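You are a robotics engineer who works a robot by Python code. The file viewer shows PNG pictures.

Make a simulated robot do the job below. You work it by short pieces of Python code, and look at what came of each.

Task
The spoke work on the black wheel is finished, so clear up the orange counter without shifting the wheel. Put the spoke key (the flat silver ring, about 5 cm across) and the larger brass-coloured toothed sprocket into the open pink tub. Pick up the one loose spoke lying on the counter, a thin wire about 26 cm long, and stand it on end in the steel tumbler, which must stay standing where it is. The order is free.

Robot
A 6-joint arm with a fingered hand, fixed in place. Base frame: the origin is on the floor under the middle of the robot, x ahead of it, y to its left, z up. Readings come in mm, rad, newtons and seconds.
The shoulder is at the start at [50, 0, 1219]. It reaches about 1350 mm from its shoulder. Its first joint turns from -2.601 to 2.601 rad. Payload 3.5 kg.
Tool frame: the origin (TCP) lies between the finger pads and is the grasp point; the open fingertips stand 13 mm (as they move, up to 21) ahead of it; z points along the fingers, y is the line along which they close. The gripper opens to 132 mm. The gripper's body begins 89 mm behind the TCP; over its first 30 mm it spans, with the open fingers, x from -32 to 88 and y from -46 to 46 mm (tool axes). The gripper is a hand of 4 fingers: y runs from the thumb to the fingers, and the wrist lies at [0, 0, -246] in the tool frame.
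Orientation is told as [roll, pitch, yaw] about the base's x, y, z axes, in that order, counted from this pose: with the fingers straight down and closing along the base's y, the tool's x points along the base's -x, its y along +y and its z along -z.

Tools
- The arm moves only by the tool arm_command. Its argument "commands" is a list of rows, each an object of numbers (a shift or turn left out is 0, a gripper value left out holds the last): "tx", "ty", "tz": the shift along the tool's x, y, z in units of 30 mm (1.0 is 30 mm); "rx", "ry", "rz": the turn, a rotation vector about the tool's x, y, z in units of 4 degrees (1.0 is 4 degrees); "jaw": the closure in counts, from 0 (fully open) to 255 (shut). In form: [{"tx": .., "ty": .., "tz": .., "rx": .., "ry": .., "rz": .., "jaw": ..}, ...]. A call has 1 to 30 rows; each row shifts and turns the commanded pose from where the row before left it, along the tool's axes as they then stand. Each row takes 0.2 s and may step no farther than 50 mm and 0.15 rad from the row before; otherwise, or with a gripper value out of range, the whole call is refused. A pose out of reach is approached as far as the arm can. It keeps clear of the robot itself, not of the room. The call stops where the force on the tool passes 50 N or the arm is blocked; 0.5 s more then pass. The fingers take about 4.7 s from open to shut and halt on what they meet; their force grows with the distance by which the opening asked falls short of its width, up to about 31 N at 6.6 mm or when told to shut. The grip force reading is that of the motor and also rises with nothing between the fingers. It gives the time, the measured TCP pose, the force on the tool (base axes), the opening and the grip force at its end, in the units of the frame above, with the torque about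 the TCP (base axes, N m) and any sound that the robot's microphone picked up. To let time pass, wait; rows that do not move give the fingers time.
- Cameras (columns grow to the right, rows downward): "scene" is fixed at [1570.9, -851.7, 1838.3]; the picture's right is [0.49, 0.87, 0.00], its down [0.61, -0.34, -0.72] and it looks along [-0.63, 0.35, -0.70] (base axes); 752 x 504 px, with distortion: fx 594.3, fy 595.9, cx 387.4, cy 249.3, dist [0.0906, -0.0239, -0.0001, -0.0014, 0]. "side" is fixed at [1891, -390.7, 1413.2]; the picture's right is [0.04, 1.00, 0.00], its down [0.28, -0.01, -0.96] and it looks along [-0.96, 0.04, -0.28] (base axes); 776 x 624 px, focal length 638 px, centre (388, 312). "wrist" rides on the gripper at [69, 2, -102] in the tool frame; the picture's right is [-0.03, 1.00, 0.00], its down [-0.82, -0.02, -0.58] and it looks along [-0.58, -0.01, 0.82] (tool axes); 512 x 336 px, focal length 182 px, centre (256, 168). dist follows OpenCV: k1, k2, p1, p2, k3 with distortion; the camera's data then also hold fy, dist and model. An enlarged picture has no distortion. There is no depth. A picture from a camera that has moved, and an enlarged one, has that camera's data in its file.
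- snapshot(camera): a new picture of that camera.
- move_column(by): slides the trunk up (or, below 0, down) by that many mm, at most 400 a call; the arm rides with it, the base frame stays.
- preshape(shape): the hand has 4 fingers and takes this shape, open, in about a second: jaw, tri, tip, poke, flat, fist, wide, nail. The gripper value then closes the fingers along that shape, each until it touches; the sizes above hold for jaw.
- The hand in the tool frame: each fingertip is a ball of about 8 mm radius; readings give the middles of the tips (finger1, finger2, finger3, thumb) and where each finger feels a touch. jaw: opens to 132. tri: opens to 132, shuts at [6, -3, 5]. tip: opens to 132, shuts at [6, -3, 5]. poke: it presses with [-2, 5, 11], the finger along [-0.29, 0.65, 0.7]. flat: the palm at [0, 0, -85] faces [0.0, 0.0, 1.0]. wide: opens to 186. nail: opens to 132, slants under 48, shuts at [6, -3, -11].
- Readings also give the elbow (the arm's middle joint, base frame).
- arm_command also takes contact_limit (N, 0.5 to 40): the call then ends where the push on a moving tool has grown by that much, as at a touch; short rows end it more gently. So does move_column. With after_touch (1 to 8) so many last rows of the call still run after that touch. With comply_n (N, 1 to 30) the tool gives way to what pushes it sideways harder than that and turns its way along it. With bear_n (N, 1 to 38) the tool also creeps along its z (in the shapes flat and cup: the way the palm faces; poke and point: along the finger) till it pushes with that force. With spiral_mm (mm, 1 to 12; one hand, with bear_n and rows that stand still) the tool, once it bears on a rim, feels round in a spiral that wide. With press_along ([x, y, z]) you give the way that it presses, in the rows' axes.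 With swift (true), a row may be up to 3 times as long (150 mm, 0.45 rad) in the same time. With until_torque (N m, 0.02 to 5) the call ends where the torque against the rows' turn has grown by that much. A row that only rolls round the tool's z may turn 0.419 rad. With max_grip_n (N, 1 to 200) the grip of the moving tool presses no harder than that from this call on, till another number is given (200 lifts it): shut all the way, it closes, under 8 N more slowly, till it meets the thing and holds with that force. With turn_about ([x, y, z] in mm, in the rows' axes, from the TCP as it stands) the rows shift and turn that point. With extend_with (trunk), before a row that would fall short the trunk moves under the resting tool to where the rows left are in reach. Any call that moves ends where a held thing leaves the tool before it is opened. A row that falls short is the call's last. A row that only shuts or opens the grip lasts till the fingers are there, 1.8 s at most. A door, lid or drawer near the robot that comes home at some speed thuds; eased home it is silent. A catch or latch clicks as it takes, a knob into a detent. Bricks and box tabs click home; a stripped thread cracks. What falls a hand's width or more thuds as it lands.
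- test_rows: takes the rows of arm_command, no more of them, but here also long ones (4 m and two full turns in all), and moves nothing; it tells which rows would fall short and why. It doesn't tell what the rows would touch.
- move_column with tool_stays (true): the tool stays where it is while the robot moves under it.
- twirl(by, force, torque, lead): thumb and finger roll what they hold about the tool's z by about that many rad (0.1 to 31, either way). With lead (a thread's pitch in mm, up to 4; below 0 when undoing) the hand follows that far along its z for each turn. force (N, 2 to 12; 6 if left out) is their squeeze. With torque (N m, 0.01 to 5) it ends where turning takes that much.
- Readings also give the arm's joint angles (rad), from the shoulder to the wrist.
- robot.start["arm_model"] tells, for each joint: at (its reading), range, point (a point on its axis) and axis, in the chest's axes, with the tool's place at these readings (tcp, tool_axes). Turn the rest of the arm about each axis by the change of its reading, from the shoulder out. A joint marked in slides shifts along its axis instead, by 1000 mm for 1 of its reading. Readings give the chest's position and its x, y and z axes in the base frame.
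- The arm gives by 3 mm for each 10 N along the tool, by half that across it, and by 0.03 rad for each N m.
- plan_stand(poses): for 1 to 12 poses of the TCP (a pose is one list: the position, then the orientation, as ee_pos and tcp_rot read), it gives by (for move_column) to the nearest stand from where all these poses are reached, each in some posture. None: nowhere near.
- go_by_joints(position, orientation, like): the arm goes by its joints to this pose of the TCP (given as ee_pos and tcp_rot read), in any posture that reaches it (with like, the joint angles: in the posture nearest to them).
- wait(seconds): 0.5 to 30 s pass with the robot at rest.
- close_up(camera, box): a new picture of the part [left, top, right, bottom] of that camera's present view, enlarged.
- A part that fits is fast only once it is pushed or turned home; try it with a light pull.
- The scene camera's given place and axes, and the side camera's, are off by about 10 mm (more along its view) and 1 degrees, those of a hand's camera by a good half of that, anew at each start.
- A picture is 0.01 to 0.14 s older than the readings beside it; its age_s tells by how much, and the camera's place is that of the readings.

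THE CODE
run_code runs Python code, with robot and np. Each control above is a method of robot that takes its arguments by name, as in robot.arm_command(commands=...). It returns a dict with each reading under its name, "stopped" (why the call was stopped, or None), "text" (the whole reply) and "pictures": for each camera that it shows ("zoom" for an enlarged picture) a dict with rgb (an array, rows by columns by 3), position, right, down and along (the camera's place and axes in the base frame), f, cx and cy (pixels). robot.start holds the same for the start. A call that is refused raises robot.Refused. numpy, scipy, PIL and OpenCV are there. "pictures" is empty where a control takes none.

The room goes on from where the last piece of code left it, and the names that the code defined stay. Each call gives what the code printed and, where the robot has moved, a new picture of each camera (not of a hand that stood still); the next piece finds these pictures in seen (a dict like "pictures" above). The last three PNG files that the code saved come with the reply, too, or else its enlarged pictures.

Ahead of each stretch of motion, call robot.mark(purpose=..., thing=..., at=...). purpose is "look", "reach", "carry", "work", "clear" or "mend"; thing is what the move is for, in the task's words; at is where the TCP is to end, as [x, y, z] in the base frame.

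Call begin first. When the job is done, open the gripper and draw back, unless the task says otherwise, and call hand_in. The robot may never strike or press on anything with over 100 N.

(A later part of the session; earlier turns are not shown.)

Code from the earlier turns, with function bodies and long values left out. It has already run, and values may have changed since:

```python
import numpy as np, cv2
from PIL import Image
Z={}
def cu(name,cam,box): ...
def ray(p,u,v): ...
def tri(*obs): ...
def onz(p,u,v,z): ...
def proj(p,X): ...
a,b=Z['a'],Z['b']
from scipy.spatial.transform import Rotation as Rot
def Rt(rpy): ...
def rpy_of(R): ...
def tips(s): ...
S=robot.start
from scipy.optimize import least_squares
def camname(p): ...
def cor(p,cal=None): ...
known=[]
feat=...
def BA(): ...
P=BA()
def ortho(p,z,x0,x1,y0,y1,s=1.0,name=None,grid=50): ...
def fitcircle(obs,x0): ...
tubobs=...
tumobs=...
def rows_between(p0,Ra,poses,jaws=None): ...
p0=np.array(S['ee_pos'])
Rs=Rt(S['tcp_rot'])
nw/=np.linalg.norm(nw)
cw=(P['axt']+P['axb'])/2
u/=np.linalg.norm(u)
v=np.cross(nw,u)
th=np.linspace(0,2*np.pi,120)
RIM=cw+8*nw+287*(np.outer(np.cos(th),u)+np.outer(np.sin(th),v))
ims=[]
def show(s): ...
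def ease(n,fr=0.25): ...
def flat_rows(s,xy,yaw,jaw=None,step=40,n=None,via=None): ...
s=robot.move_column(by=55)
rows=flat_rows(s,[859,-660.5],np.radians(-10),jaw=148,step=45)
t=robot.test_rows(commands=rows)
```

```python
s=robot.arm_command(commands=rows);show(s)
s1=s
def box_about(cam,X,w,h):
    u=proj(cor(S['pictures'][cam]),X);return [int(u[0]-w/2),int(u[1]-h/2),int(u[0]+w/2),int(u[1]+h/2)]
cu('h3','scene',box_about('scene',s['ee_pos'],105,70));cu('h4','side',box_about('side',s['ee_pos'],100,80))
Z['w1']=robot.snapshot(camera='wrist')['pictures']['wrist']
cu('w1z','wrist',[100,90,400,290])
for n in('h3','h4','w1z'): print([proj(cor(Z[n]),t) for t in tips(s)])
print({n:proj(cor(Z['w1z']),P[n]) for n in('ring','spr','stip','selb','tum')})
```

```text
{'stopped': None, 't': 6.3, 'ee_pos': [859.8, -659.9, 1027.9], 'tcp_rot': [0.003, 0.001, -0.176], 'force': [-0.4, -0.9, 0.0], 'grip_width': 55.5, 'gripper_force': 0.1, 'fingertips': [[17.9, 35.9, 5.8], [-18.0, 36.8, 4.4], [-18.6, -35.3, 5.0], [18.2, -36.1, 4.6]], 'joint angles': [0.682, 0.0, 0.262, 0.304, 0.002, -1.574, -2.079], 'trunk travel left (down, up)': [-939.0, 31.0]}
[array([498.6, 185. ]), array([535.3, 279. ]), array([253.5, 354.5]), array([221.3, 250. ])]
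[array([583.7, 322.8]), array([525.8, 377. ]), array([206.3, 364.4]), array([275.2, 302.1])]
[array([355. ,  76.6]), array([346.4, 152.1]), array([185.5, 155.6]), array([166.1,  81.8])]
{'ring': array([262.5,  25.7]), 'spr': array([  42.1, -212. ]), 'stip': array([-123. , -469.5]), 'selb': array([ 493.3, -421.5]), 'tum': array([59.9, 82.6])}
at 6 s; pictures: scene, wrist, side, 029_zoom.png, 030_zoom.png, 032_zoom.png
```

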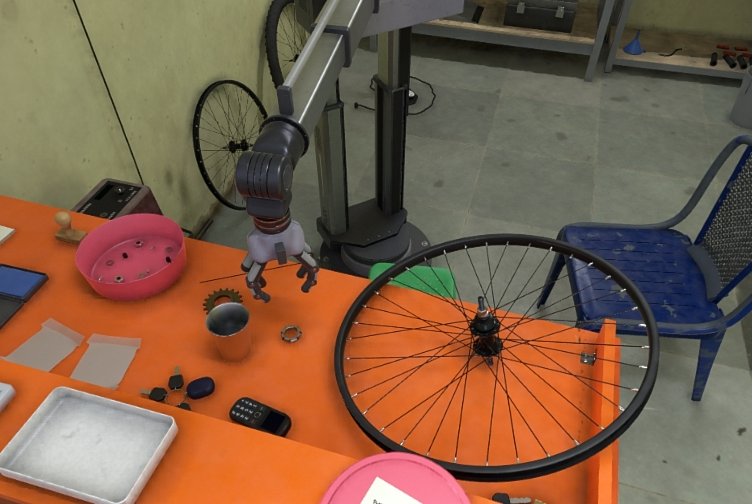

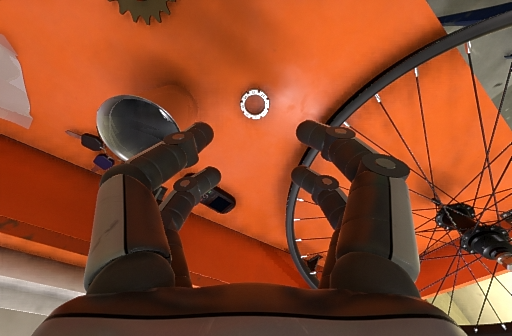

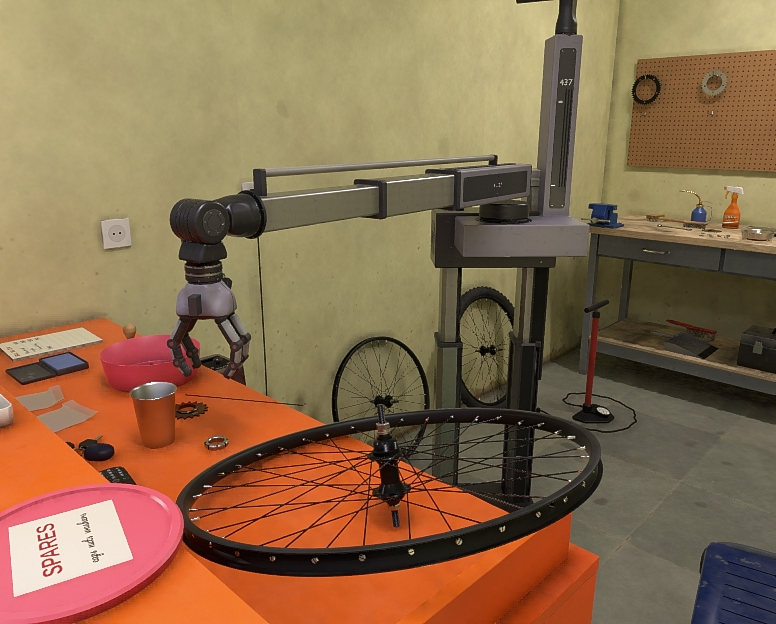

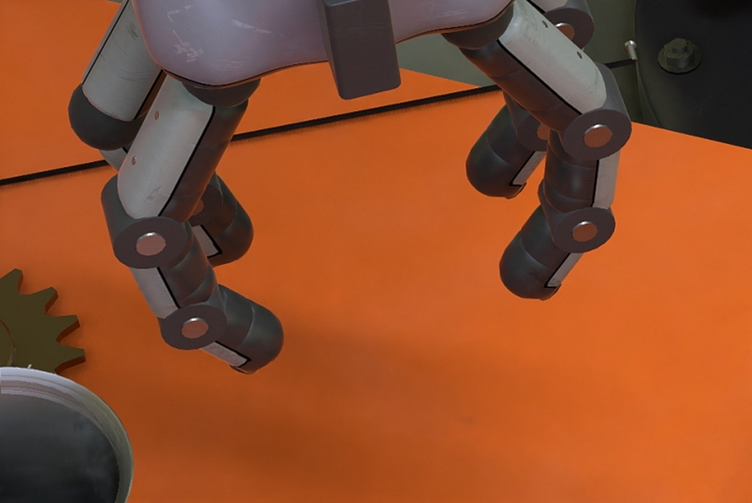

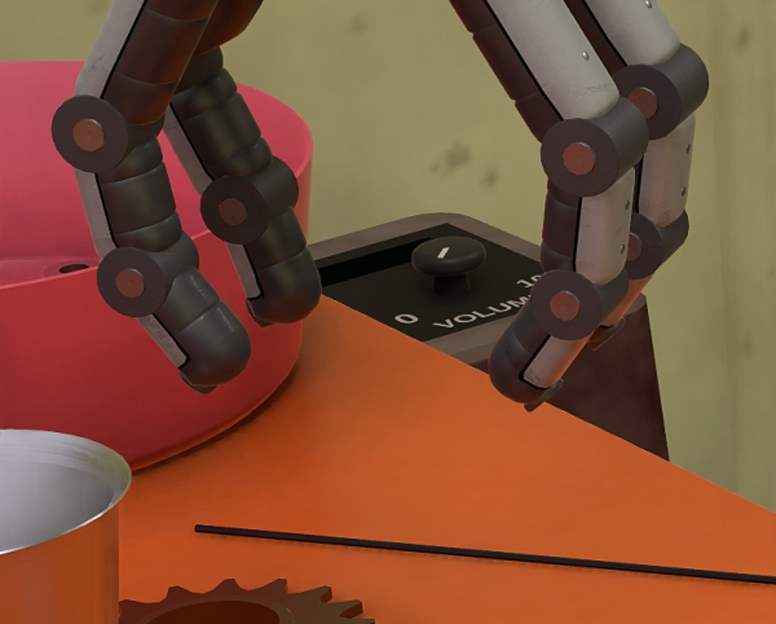

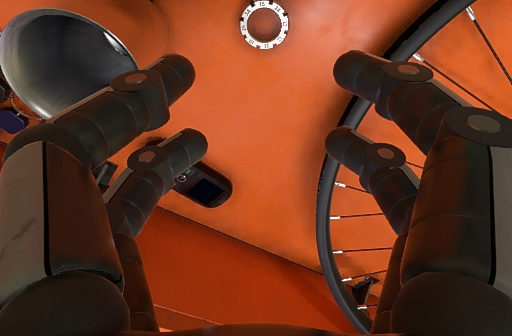

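```python
T1=tips(s1)
for t,u in zip(T1,[(495,169),(529,269),(253,337),(225,236)]): known.append((Z['h3'],u,t))
for t,u in zip(T1[1:],[(522,368),(217,352),(289,291)]): known.append((Z['h4'],u,t))
for t,u in zip(T1,[(352,70),(340,141),(193,143),(176,73)]): known.append((Z['w1z'],u,t))
feat['ring'][0].append((Z['w1z'],264,25))
P=BA()
cu('w1y','wrist',[80,0,300,170])
print({n:proj(cor(Z['w1y']),P[n]) for n in('ring','spr','stip','selb','tum')})
for o in [((150,243),(88,134)),((194,328),(129,283)),((597,136),(578,158)),((584,231),(563,305))]:
    X,e_=tri((cor(Z['h3']),*o[0]),(cor(Z['h4']),*o[1]));print(Rt(s1['tcp_rot']).T@(X-s1['ee_pos']),e_)
```

```text
cost 20.791677524300134 max 2.245201035789769 zc 879.8104707050597 1.0192750472425618
{'scene': [0.34, 10.48, -12.33, -0.48, 0.63, -0.08], 'side': [-1.88, -4.76, 1.78, 0.48, -0.3, -0.15], 'wrist': [-0.69, 4.25, -9.37, -0.26, -0.04, -0.2]}
stip [ 636.7 -777.6  880.8] [2.2 1.1 1.1]
selb [ 697.3 -524.1  880.8] [1.9 0.7 1.1]
ring [ 861.8 -661.2  889.7] [0.9 0.6 1. ]
spr [ 717.7 -751.7  888.1] [2.2 0.9 1.5]
tum [ 845.6 -768.   978.8] [1.7 0.7 1.3]
knob [ 369.7 -981.1  942.2] [5.  2.2 2.3]
axt [1074.1 -376.7 1049.6] [1.6 1.2 1.3]
axb [1112.  -355.9  881.6] [1.3 1.  1.5]
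corner [1183.9  -93.5  879.8] [1.1 1.2 1. ]
t1 [  597.3 -1055.8   890.5] [3.4 2.1 1.9]
t2 [ 675.9 -992.3  889.6] [2.8 1.7 1.7]
t3 [ 734.7 -917.2  890.8] [2.3 1.3 1.6]
t4 [  678.1 -1007.2   892.2] [2.8 1.8 1.7]
bill [  287.3 -1085.    888.7] [6.3 3.  2.8]
{'ring': array([383.7, 207.6]), 'spr': array([142.7, -49.9]), 'stip': array([ -29.7, -319.8]), 'selb': array([ 635.8, -275.9]), 'tum': array([162.6, 272.5])}
[-27.5 -54.4 -47.3] [0.2, 0.2]
[-26.9 -48.8 -13.6] [0.3, 0.3]
[-28.   54.9 -47.3] [0.2, 0.2]
[-27.2  49.  -13.9] [0.3, 0.3]
at 6 s; pictures: 034_zoom.png
```

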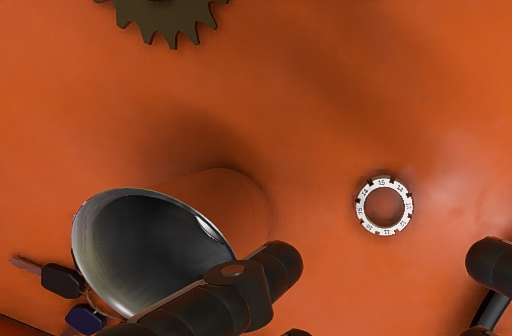

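```python
s=robot.move_column(by=-122);show(s)
cu('h5','scene',box_about('scene',s['ee_pos'],90,60));cu('h6','side',box_about('side',s['ee_pos'],90,72))
cu('w2z','wrist',[166,100,346,220])
for n in('h5','h6','w2z'): print([proj(cor(Z[n]),t) for t in tips(s)],proj(cor(Z[n]),P['ring']))
```

```text
{'stopped': None, 't': 8.0, 'ee_pos': [860.0, -659.2, 905.1], 'tcp_rot': [0.002, 0.001, -0.176], 'force': [0.5, 0.3, 0.2], 'grip_width': 55.5, 'gripper_force': 0.0, 'fingertips': [[17.9, 35.9, 5.8], [-18.0, 36.8, 4.4], [-18.6, -35.3, 5.0], [18.2, -36.1, 4.6]], 'joint angles': [0.682, 0.0, 0.262, 0.304, 0.002, -1.573, -2.079], 'trunk travel left (down, up)': [-817.0, 153.0]}
[array([513.9, 174.3]), array([553.9, 283. ]), array([250.9, 367.8]), array([215.3, 248.1])] [382.6 303.3]
[array([594. , 310.7]), array([532.6, 385.9]), array([189.8, 366.1]), array([262.6, 282.4])] [384.9 385.8]
[array([401.4,  86.3]), array([387.8, 205.4]), array([137. , 210.3]), array([109.9,  93.4])] [251.8 140.5]
at 8 s; pictures: scene, wrist, side, 036_zoom.png, 037_zoom.png, 038_zoom.png
```

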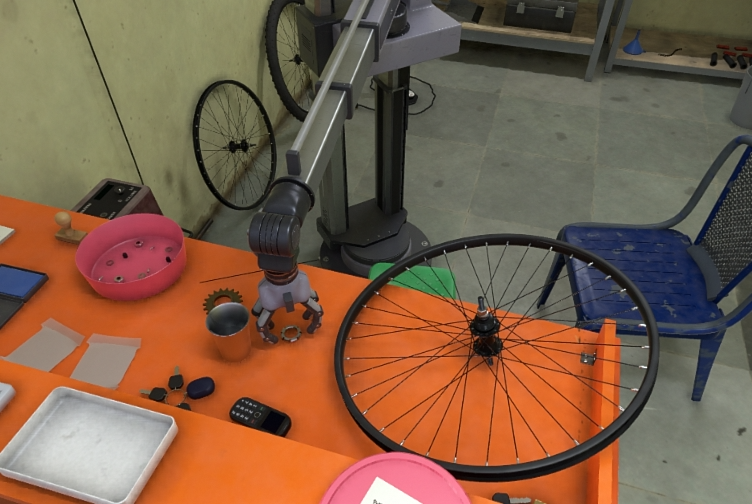

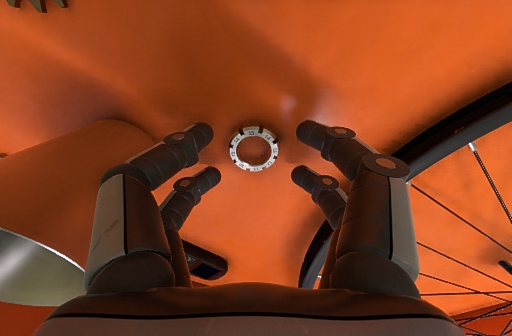

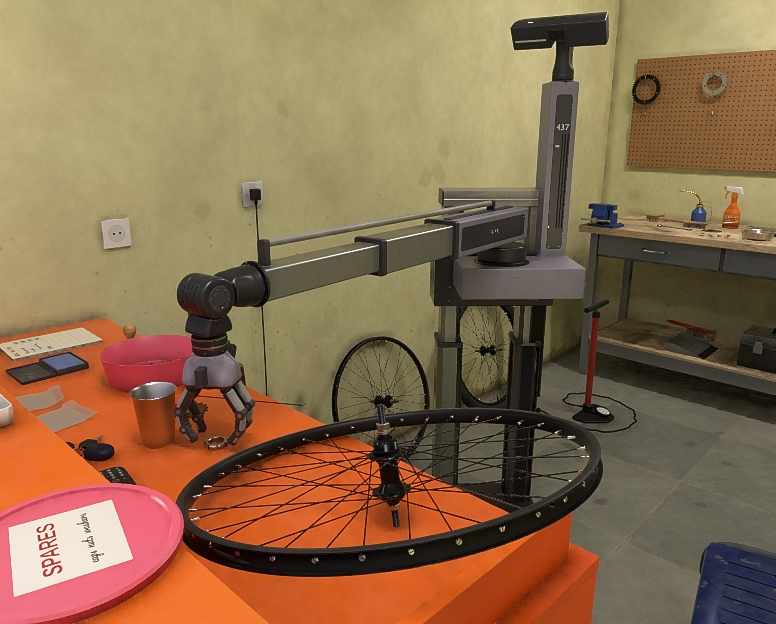

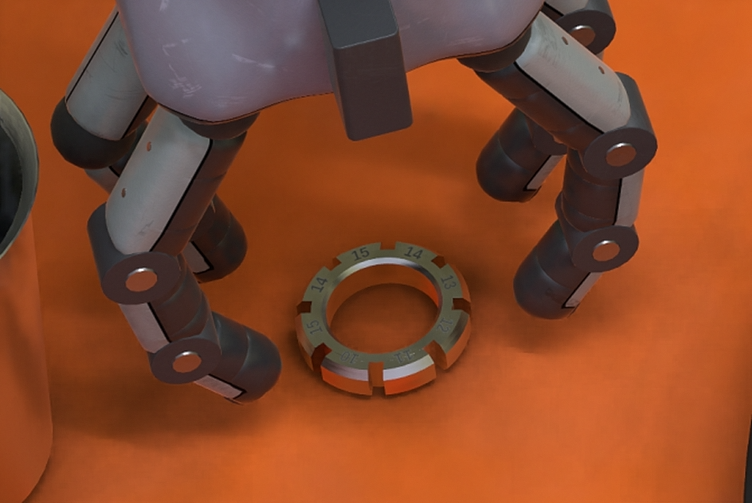

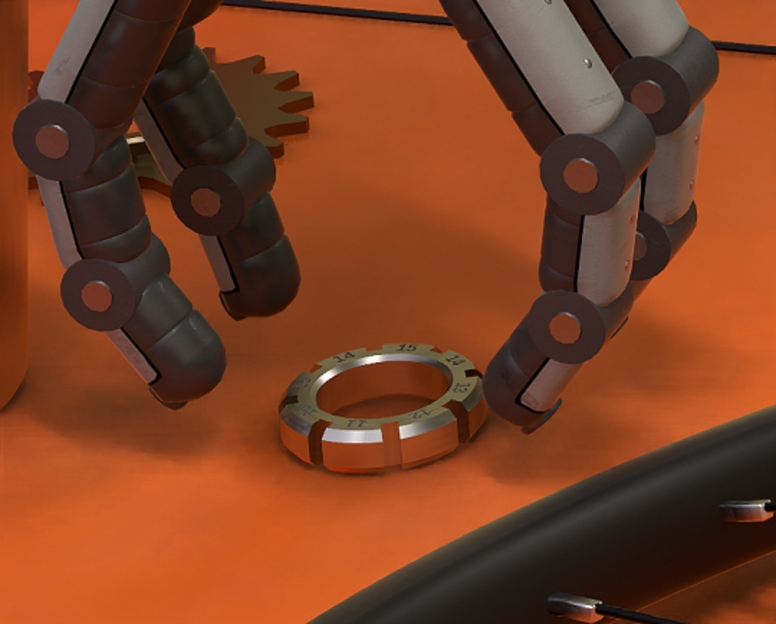

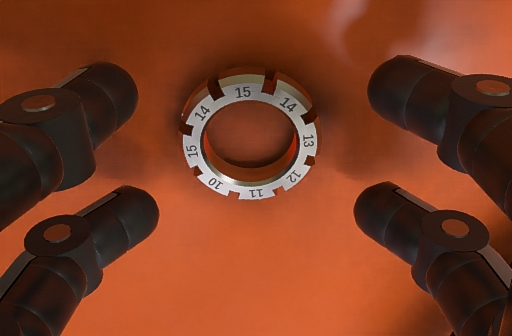

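```python
s2=s
feat['ring'][0].append((Z['w2z'],250,142))
s=robot.move_column(by=-12,contact_limit=2);show(s)
```

```text
{'stopped': None, 't': 9.3, 'ee_pos': [860.2, -658.1, 894.2], 'tcp_rot': [0.002, 0.001, -0.176], 'force': [-0.4, 0.3, 0.9], 'grip_width': 55.5, 'gripper_force': 0.1, 'fingertips': [[17.9, 35.9, 5.8], [-18.0, 36.8, 4.4], [-18.6, -35.3, 5.0], [18.2, -36.1, 4.6]], 'joint angles': [0.682, 0.0, 0.262, 0.304, 0.002, -1.573, -2.079], 'trunk travel left (down, up)': [-805.0, 165.0]}
at 9 s; pictures: scene, wrist, side
```

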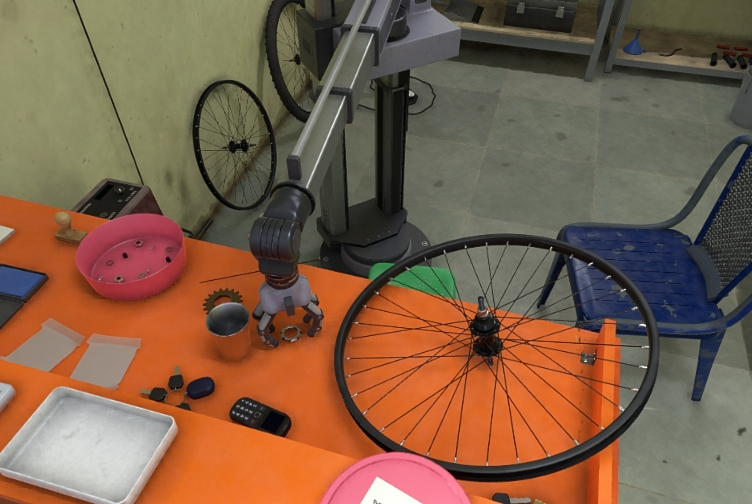

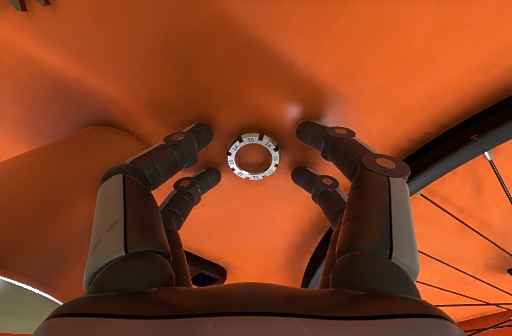

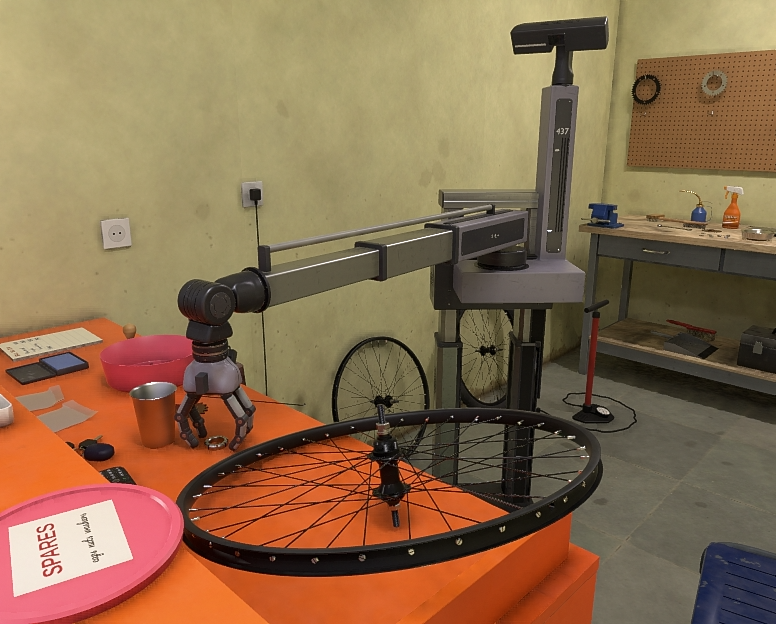

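```python
s=robot.arm_command(commands=[{'tx':-0.05,'ty':-0.07,'jaw':175},{'jaw':255},{'jaw':255}],max_grip_n=12);print(s['text'])
cu('h6','side',box_about('side',s['ee_pos'],90,72));cu('w3z','wrist',[166,100,346,220])
```

```text
t: 11.4
ee_pos: [863.1, -661.2, 893.7]
tcp_rot: [0.002, 0.001, -0.176]
force: [0.2, -0.6, 0.5]
mean force: [0.05, -0.33, 0.03]
ft_torque: [0.0, 0.02, 0.01]
grip_width: 21.6
gripper_force: 12.2
shape: jaw
fingertips: [[18.3, 17.5, 3.6], [-18.2, 17.9, 5.1], [-18.4, -18.1, 4.6], [18.9, -16.2, 4.7]]
touch: [[15.7, 12.8, 4.0], [-14.6, 14.7, 5.5], [-14.7, -15.1, 4.7], [15.5, -12.4, 5.1]]
joint angles: [0.684, 0.0, 0.264, 0.305, 0.002, -1.573, -2.08]
elbow: [785.6, -598.9, 1140.2]
joints allow a turn about the tool's z of: [5.061, -0.873]
trunk travel left (down, up): [-805.0, 165.0]
chest position: [-0.4, -0.4, 1139.4]
chest axes: [[1.0, 0.0, -0.0001], [0.0, 1.0, 0.0001], [0.0001, -0.0001, 1.0]]
at 11 s; pictures: scene, wrist, side, 043_zoom.png, 044_zoom.png
```

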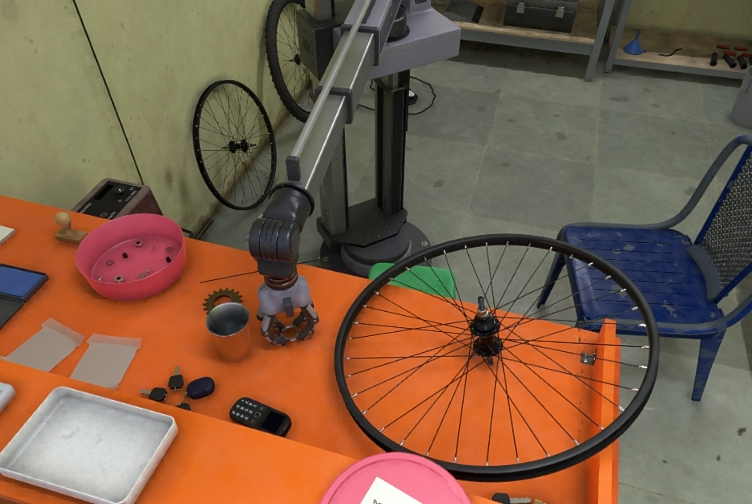

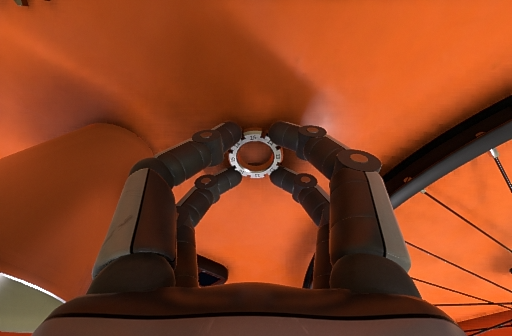

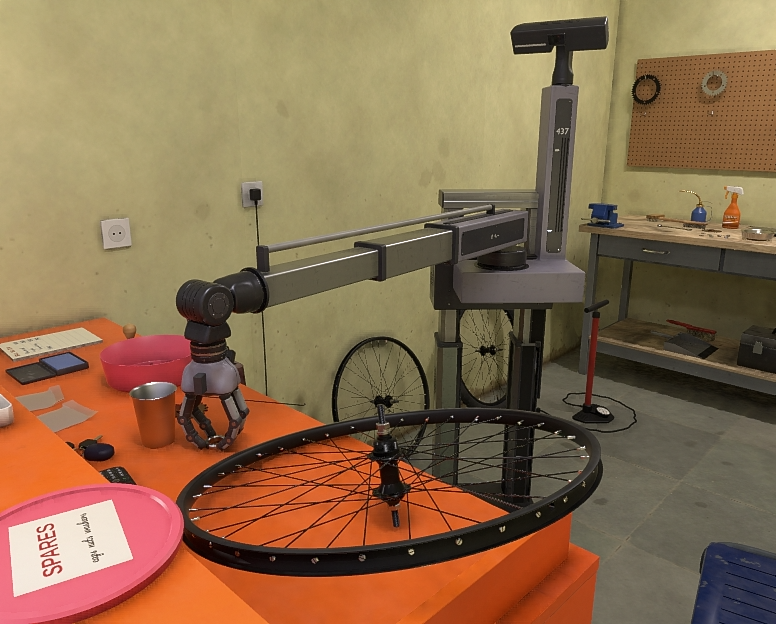

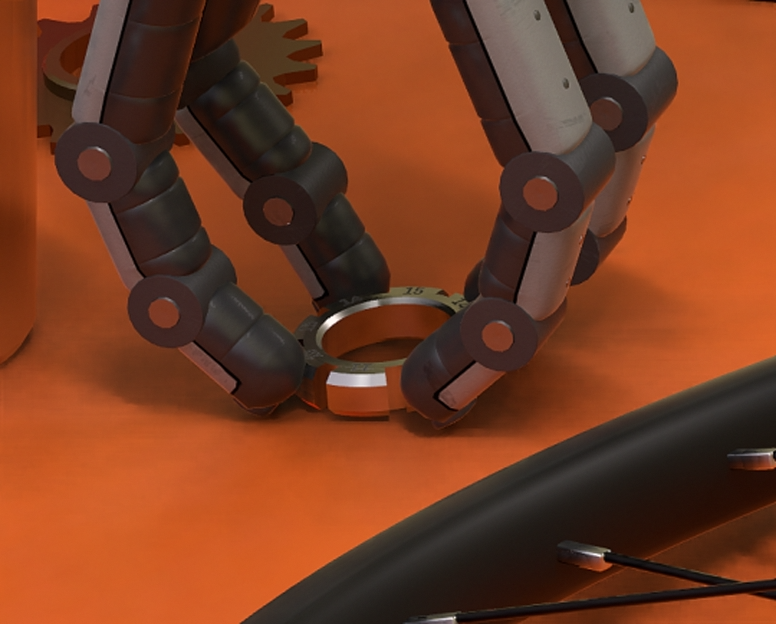

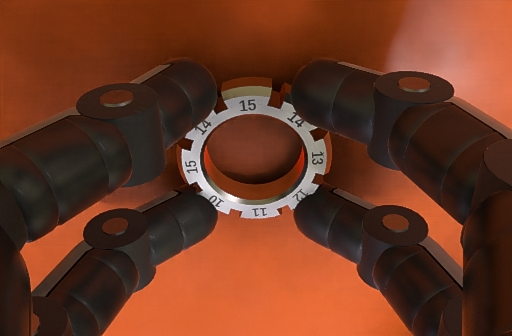

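```python
ZC=880.2
P=BA()
TUB,_e=fitcircle(tubobs,[528,-875,946,105]);TUM,_e=fitcircle(tumobs,[845,-768,979,39]);print(TUB,TUM)
robot.mark(purpose='carry',thing='spoke key',at=[560,-850,900])
s=robot.move_column(by=110);print(s['text'])
_=ortho(Z['c'],884,420,640,-985,-765,3,'o4.png',20)
```

```text
cost 21.050806255978273 max 2.2266691163012893 zc 880.0861036300876 0.5748688736621049
{'scene': [0.47, 10.25, -12.51, -0.49, 0.62, -0.09], 'side': [-1.65, -4.8, 1.65, 0.48, -0.31, -0.14], 'wrist': [-0.47, 4.08, -9.23, -0.32, -0.09, -0.23]}
stip [ 637.  -777.7  881. ] [2.  1.1 0.7]
selb [ 697.6 -524.2  881.1] [1.7 0.7 0.7]
ring [ 862.  -661.4  889.9] [0.7 0.5 0.8]
spr [ 717.9 -751.8  888.2] [2.1 0.9 1.4]
tum [ 845.7 -768.   979. ] [1.6 0.7 1.3]
knob [ 370.  -981.2  942.4] [4.7 2.2 2.1]
axt [1074.2 -376.7 1049.7] [1.6 1.2 1.3]
axb [1112.1 -355.9  881.7] [1.3 1.  1.5]
corner [1184.1  -93.6  880.1] [0.9 1.2 0.7]
t1 [  597.6 -1055.9   890.7] [3.2 2.1 1.8]
t2 [ 676.1 -992.3  889.9] [2.6 1.7 1.6]
t3 [ 734.9 -917.2  891. ] [2.2 1.3 1.5]
t4 [  678.3 -1007.3   892.5] [2.6 1.7 1.6]
bill [  287.7 -1085.1   889.1] [6.  2.9 2.6]
[ 530.8 -875.5  945.6  105.2] [ 845.2 -767.7  978.9   38.9]
t: 13.0
ee_pos: [863.0, -660.3, 1006.3]
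tcp_rot: [0.002, 0.001, -0.176]
force: [0.1, -0.5, -0.7]
ft_torque: [0.0, 0.0, 0.0]
grip_width: 21.6
gripper_force: 11.6
shape: jaw
fingertips: [[18.3, 17.5, 3.6], [-18.2, 17.9, 5.1], [-18.4, -18.1, 4.6], [18.9, -16.2, 4.7]]
touch: [[15.1, 12.9, 4.5], [-13.8, 14.7, 6.1], [-14.3, -15.6, 5.0], [15.5, -13.3, 5.2]]
joint angles: [0.684, 0.0, 0.264, 0.305, 0.002, -1.573, -2.08]
elbow: [783.8, -597.1, 1251.9]
trunk travel left (down, up): [-915.0, 55.0]
chest position: [-1.0, 0.6, 1251.3]
chest axes: [[1.0, 0.0, 0.0002], [0.0, 1.0, -0.0001], [-0.0002, 0.0001, 1.0]]
at 13 s; pictures: scene, wrist, side, o4.png
```

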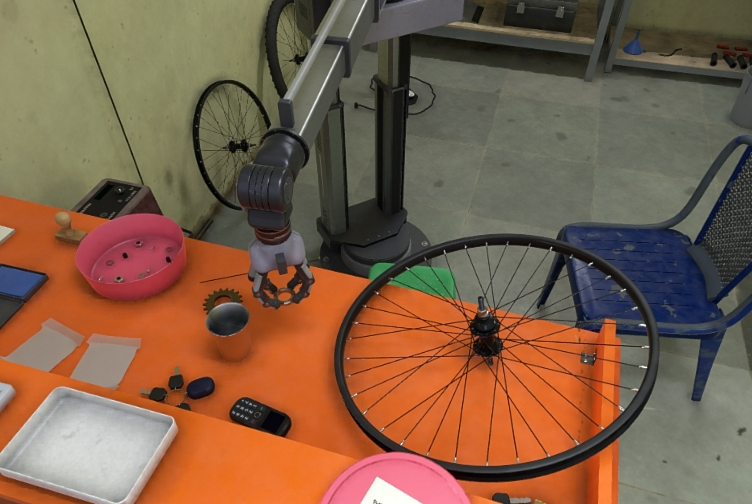

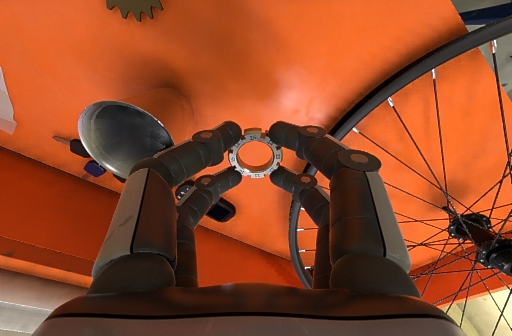

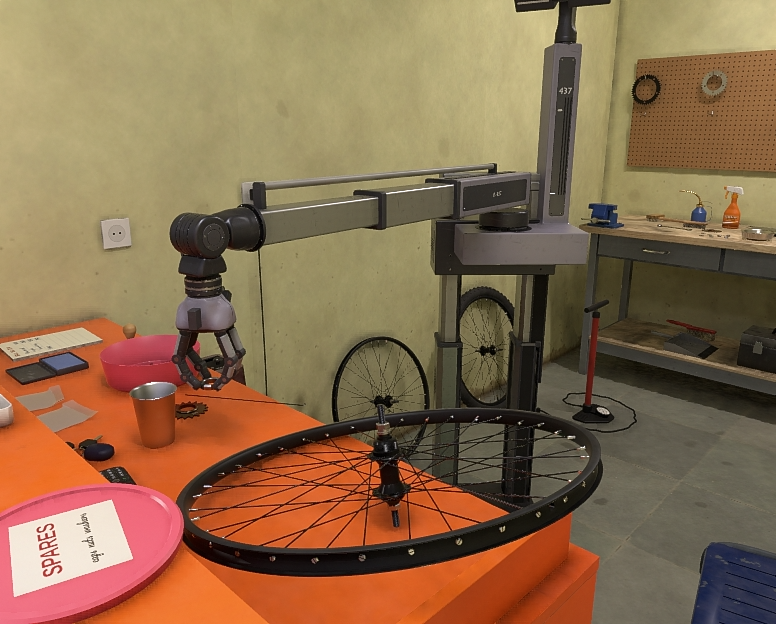

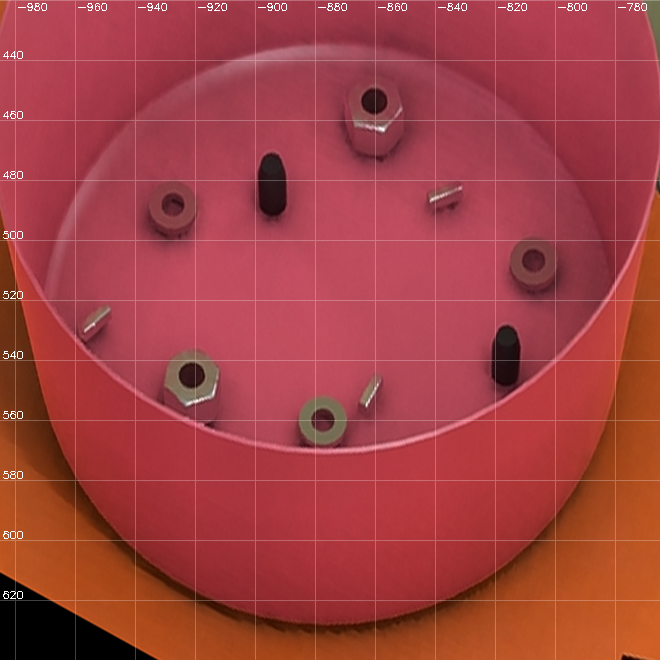

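```python
Z['w4']=seen['wrist']
robot.mark(purpose='carry',thing='spoke key',at=[578,-875,900])
rows=flat_rows(s,[578,-875],np.radians(0),step=38,via=[720,-720])
s=robot.arm_command(commands=rows);show(s)
cu('w5z','wrist',[130,0,382,190])
_=ortho(Z['w5z'],884,420,640,-985,-765,3,'o5.png',20)
Image.fromarray(Z['w5z']['rgb']).save('w5z.png')
```

```text
{'stopped': None, 't': 16.0, 'ee_pos': [576.4, -877.8, 1003.5], 'tcp_rot': [-0.003, 0.002, -0.002], 'force': [0.9, -0.3, -0.3], 'grip_width': 21.2, 'gripper_force': 11.6, 'fingertips': [[18.2, 16.7, 5.2], [-17.9, 18.7, 4.6], [-17.1, -18.1, 5.5], [18.9, -16.2, 4.7]], 'joint angles': [1.03, 0.0, 0.253, 0.291, -0.002, -1.571, -2.599], 'trunk travel left (down, up)': [-915.0, 55.0]}
at 16 s; pictures: scene, wrist, side, o5.png, w5z.png
```

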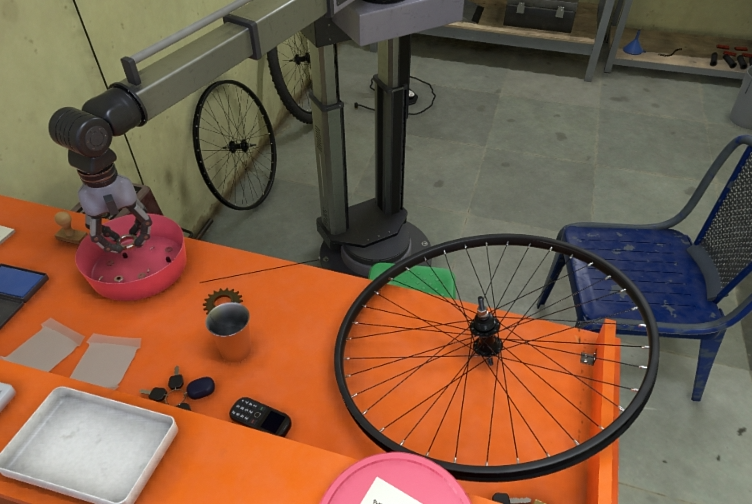

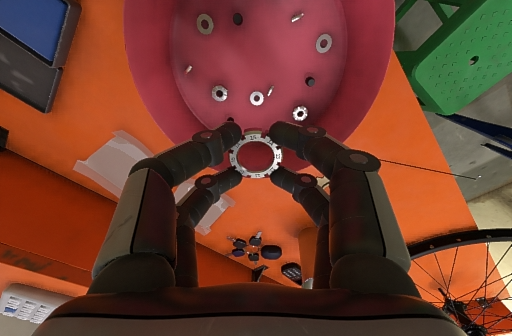

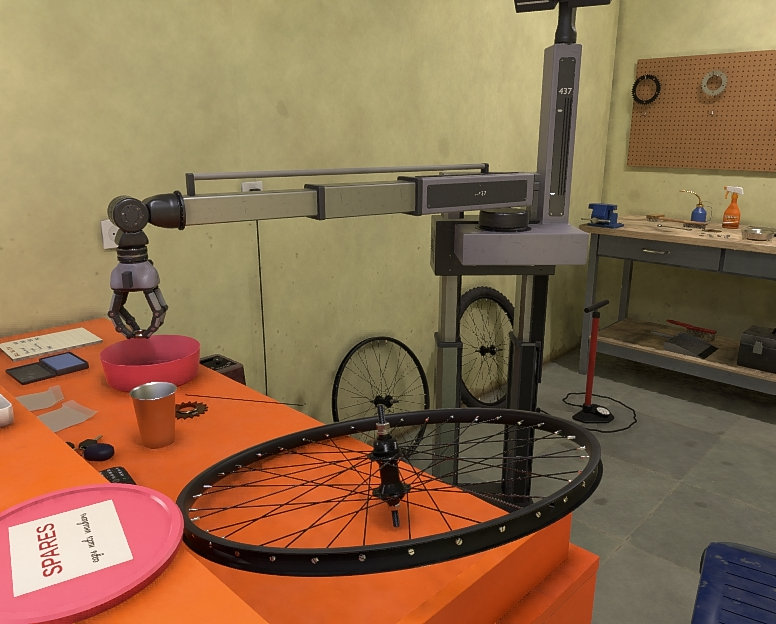

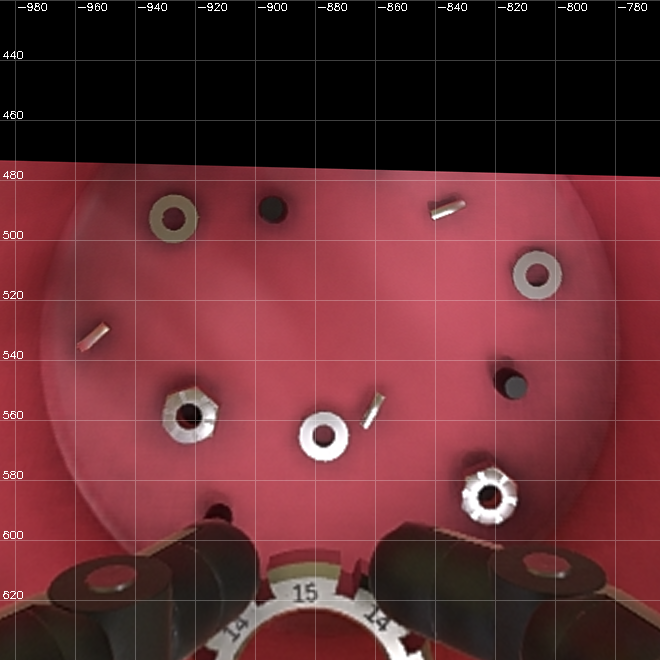

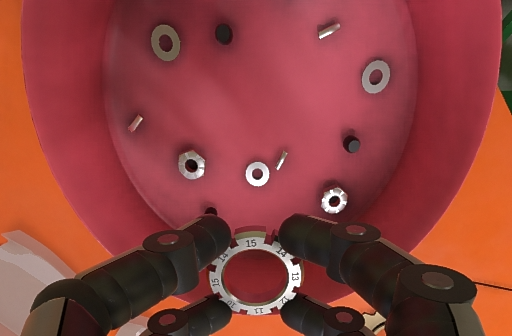

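```python
Z['w5']=seen['wrist']
s=robot.arm_command(commands=flat_rows(s,[575,-866],0.0,n=2));show(s)
s=robot.move_column(by=906-s['ee_pos'][2]);show(s)
s=robot.move_column(by=897-s['ee_pos'][2],contact_limit=2);print(s['text'])
```

```text
{'stopped': None, 't': 16.9, 'ee_pos': [576.3, -863.5, 1004.1], 'tcp_rot': [-0.003, 0.002, -0.002], 'force': [0.3, 0.1, 0.1], 'grip_width': 21.2, 'gripper_force': 11.6, 'fingertips': [[18.2, 16.7, 5.2], [-17.9, 18.7, 4.6], [-17.1, -18.1, 5.5], [18.9, -16.2, 4.7]], 'joint angles': [1.025, 0.0, 0.248, 0.284, -0.003, -1.571, -2.594], 'trunk travel left (down, up)': [-915.0, 55.0]}
{'stopped': None, 't': 18.6, 'ee_pos': [575.0, -865.7, 905.5], 'tcp_rot': [-0.002, 0.002, 0.007], 'force': [-0.8, 0.1, -0.9], 'grip_width': 21.2, 'gripper_force': 12.2, 'fingertips': [[18.2, 16.7, 5.2], [-17.9, 18.7, 4.6], [-17.1, -18.1, 5.5], [18.9, -16.2, 4.7]], 'joint angles': [1.025, 0.0, 0.248, 0.284, -0.003, -1.571, -2.602], 'trunk travel left (down, up)': [-817.0, 153.0]}
t: 19.8
ee_pos: [575.8, -866.2, 900.6]
tcp_rot: [-0.002, 0.004, 0.007]
force: [-0.7, -0.1, -0.4]
ft_torque: [-0.02, 0.03, 0.01]
grip_width: 21.8
gripper_force: 12.5
shape: jaw
fingertips: [[17.6, 16.9, 4.0], [-17.9, 18.7, 4.6], [-17.1, -18.1, 5.5], [18.5, -16.1, 3.4]]
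touch: [[14.7, 12.8, 3.1], [-14.8, 14.3, 5.3], [-15.4, -14.3, 4.2], [14.8, -12.4, 4.1]]
joint angles: [1.025, 0.0, 0.248, 0.284, -0.003, -1.571, -2.602]
elbow: [523.7, -777.5, 1149.8]
trunk travel left (down, up): [-811.0, 159.0]
chest position: [1.2, -0.5, 1146.5]
chest axes: [[1.0, 0.0, 0.0], [0.0, 1.0, 0.0], [0.0, 0.0, 1.0]]
stopped: the force on the tool changed by as much as was asked; the commanded pose is now the measured one
at 20 s; pictures: scene, wrist, side
```

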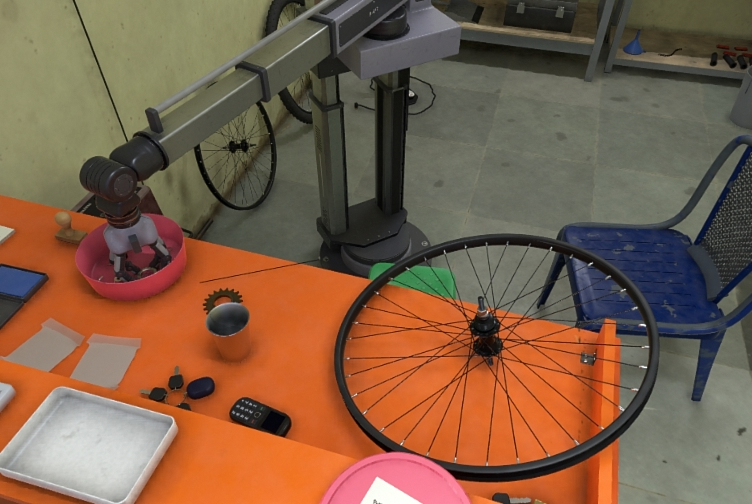

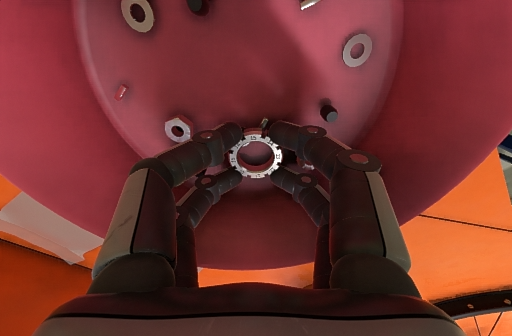

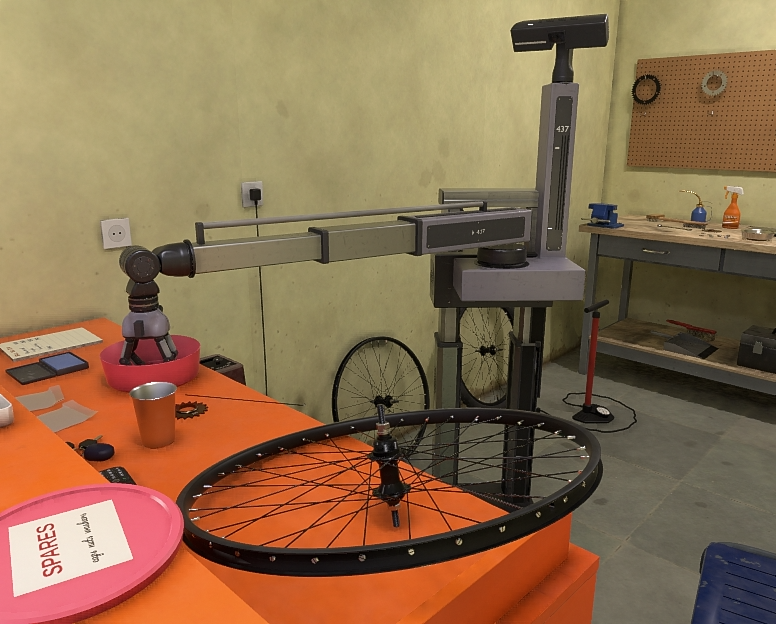

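```python
robot.mark(purpose='clear',thing='spoke key',at=[576,-866,982])
s=robot.arm_command(commands=[{'jaw':190}]);show(s)
s=robot.move_column(by=82);show(s)
cu('w6z','wrist',[130,0,382,190])
cu('sp1','scene',[195,280,255,320])
_=ortho(Z['sp1'],883,665,765,-802,-702,7,'o6.png',10)
_=ortho(Z['h'],883,665,765,-802,-702,7,'o7.png',10)
Image.fromarray(Z['w6z']['rgb']).save('w5z.png')
```

```text
{'stopped': None, 't': 21.1, 'ee_pos': [575.9, -866.3, 900.6], 'tcp_rot': [-0.002, 0.002, 0.007], 'force': [1.0, -0.8, -0.1], 'grip_width': 34.6, 'gripper_force': 0.1, 'fingertips': [[17.9, 24.9, 5.0], [-17.9, 25.0, 5.3], [-17.7, -25.0, 5.1], [19.3, -24.8, 5.0]], 'joint angles': [1.025, 0.0, 0.248, 0.284, -0.003, -1.571, -2.602], 'trunk travel left (down, up)': [-811.0, 159.0]}
{'stopped': None, 't': 22.4, 'ee_pos': [576.2, -864.3, 982.7], 'tcp_rot': [-0.002, 0.002, 0.007], 'force': [-0.2, -0.9, 0.3], 'grip_width': 34.5, 'gripper_force': 0.1, 'fingertips': [[17.9, 24.9, 5.0], [-17.9, 25.0, 5.3], [-17.7, -25.0, 5.1], [19.3, -24.8, 5.0]], 'joint angles': [1.025, 0.0, 0.248, 0.284, -0.003, -1.571, -2.602], 'trunk travel left (down, up)': [-893.0, 77.0]}
at 22 s; pictures: scene, wrist, side, o6.png, o7.png, w5z.png
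```

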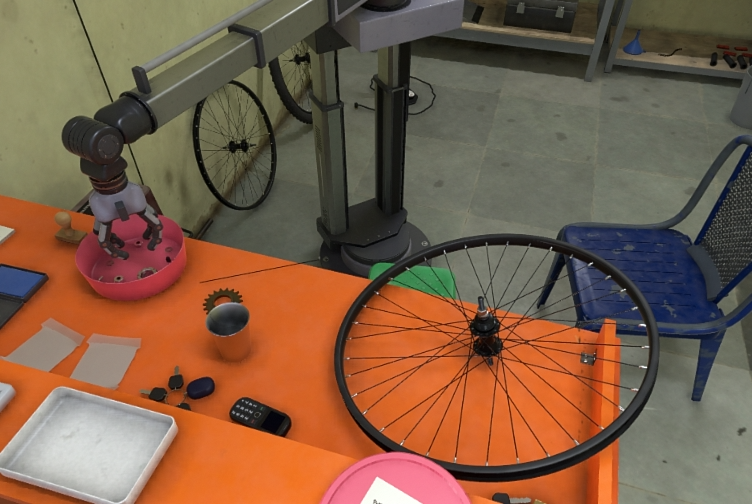

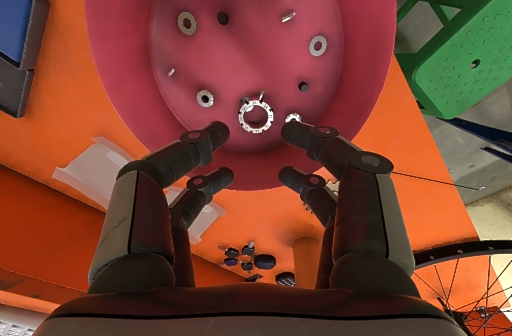

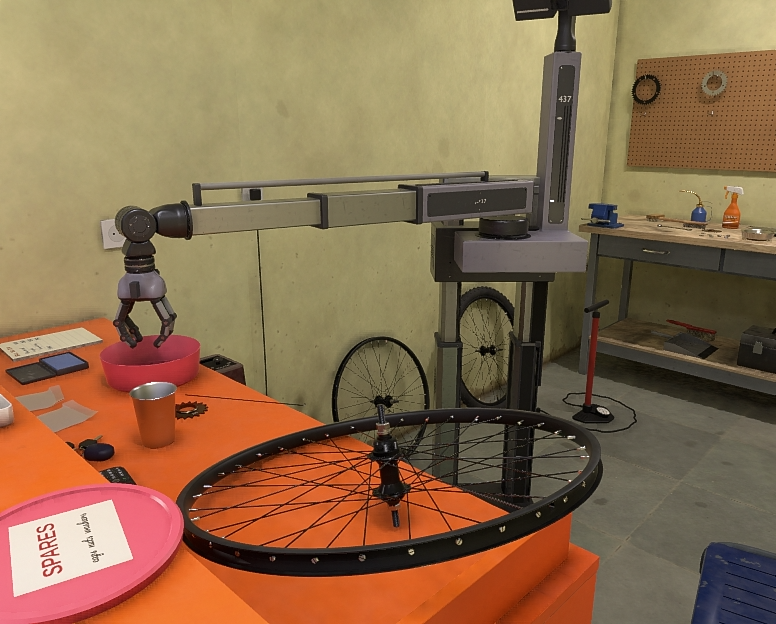

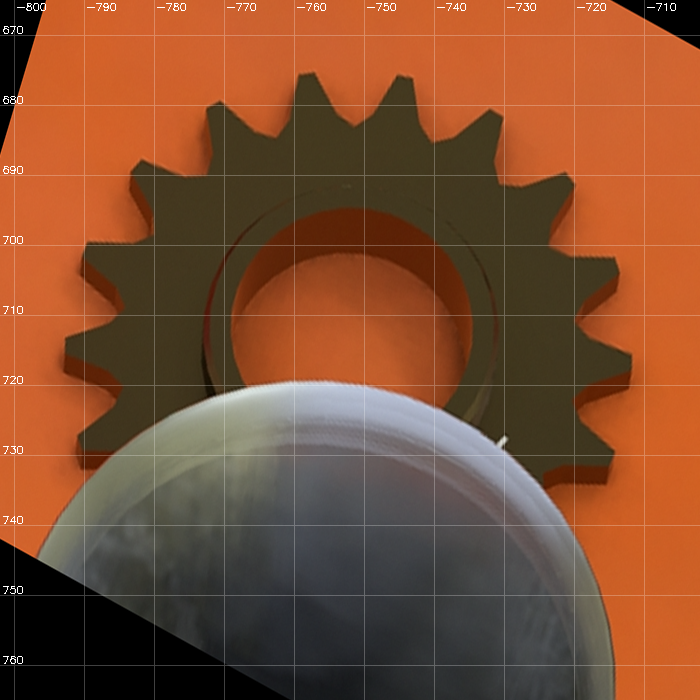

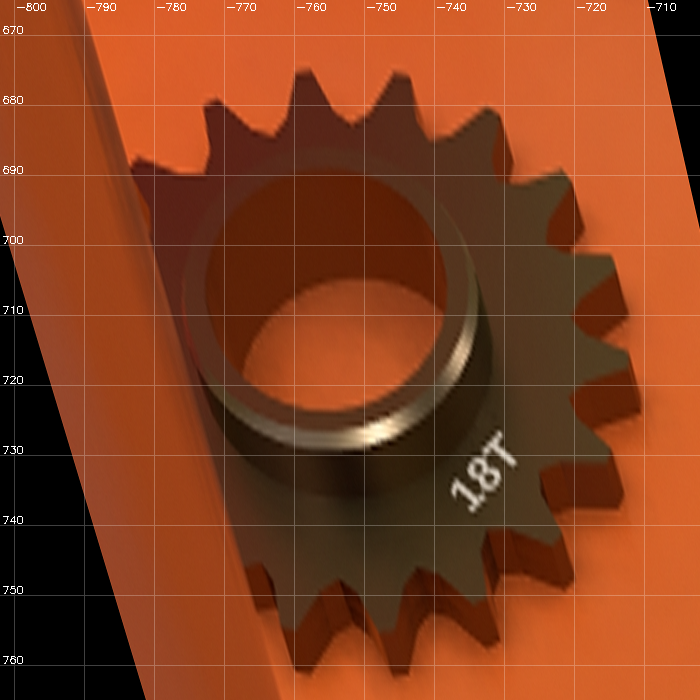

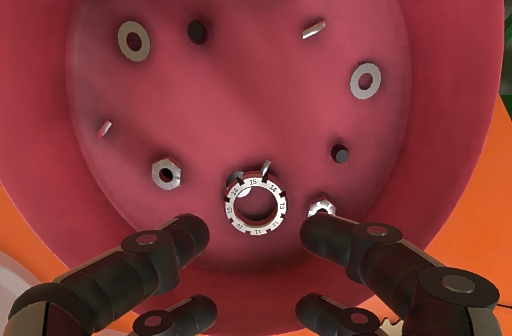

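```python
SPR=np.array([715.5,-752.2])
robot.mark(purpose='reach',thing='sprocket',at=[721,-749,882])
s=robot.preshape(shape='nail');show(s)
rows=flat_rows(s,SPR+[6,3],0.0,jaw=160,n=13)
s=robot.arm_command(commands=rows);print(s['text'])
cu('h7','side',box_about('side',np.array(s['ee_pos'])+[0,0,20],100,80));cu('h8','scene',box_about('scene',s['ee_pos'],105,70));cu('w7z','wrist',[136,70,376,230])
for n in('h7','h8','w7z'): print([proj(cor(Z[n]),t) for t in tips(s)],proj(cor(Z[n]),np.r_[SPR,887.2]))
```

```text
{'stopped': None, 't': 23.2, 'ee_pos': [576.4, -867.1, 981.7], 'tcp_rot': [-0.002, 0.002, 0.007], 'force': [0.1, -0.5, 0.1], 'grip_width': 123.1, 'gripper_force': 0.0, 'fingertips': [[17.7, 72.4, 6.3], [-18.6, 73.1, 5.5], [-18.3, -73.0, 4.8], [17.9, -72.6, 6.1]], 'joint angles': [1.025, 0.0, 0.248, 0.284, -0.003, -1.571, -2.602], 'trunk travel left (down, up)': [-893.0, 77.0]}
t: 26.3
ee_pos: [721.1, -747.7, 981.5]
tcp_rot: [-0.005, 0.003, -0.003]
force: [-0.8, 0.7, 0.0]
ft_torque: [0.0, -0.05, 0.02]
grip_width: 49.3
gripper_force: 0.0
shape: nail
fingertips: [[17.9, 32.4, -10.2], [-18.5, 32.1, -9.5], [-17.4, -32.8, -10.4], [18.0, -31.9, -10.1]]
joint angles: [0.838, 0.0, 0.244, 0.279, -0.005, -1.571, -2.409]
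elbow: [655.1, -672.1, 1227.4]
joints allow a turn about the tool's z of: [5.411, -0.524]
trunk travel left (down, up): [-893.0, 77.0]
chest position: [0.4, -0.3, 1227.9]
chest axes: [[1.0, 0.0, 0.0001], [0.0, 1.0, 0.0], [-0.0001, 0.0, 1.0]]
[array([546.5, 324.8]), array([508.3, 378.7]), array([241.4, 374.8]), array([288.6, 326.1])] [420.6 728.6]
[array([461. , 147.1]), array([504., 233.]), array([267.2, 312.2]), array([231.8, 227.2])] [415.3 471.9]
[array([361.4, 150.5]), array([345.7, 242.5]), array([160.5, 244.7]), array([143.9, 154.1])] [246.6  82.3]
at 26 s; pictures: scene, wrist, side, 062_zoom.png, 063_zoom.png, 064_zoom.png
```

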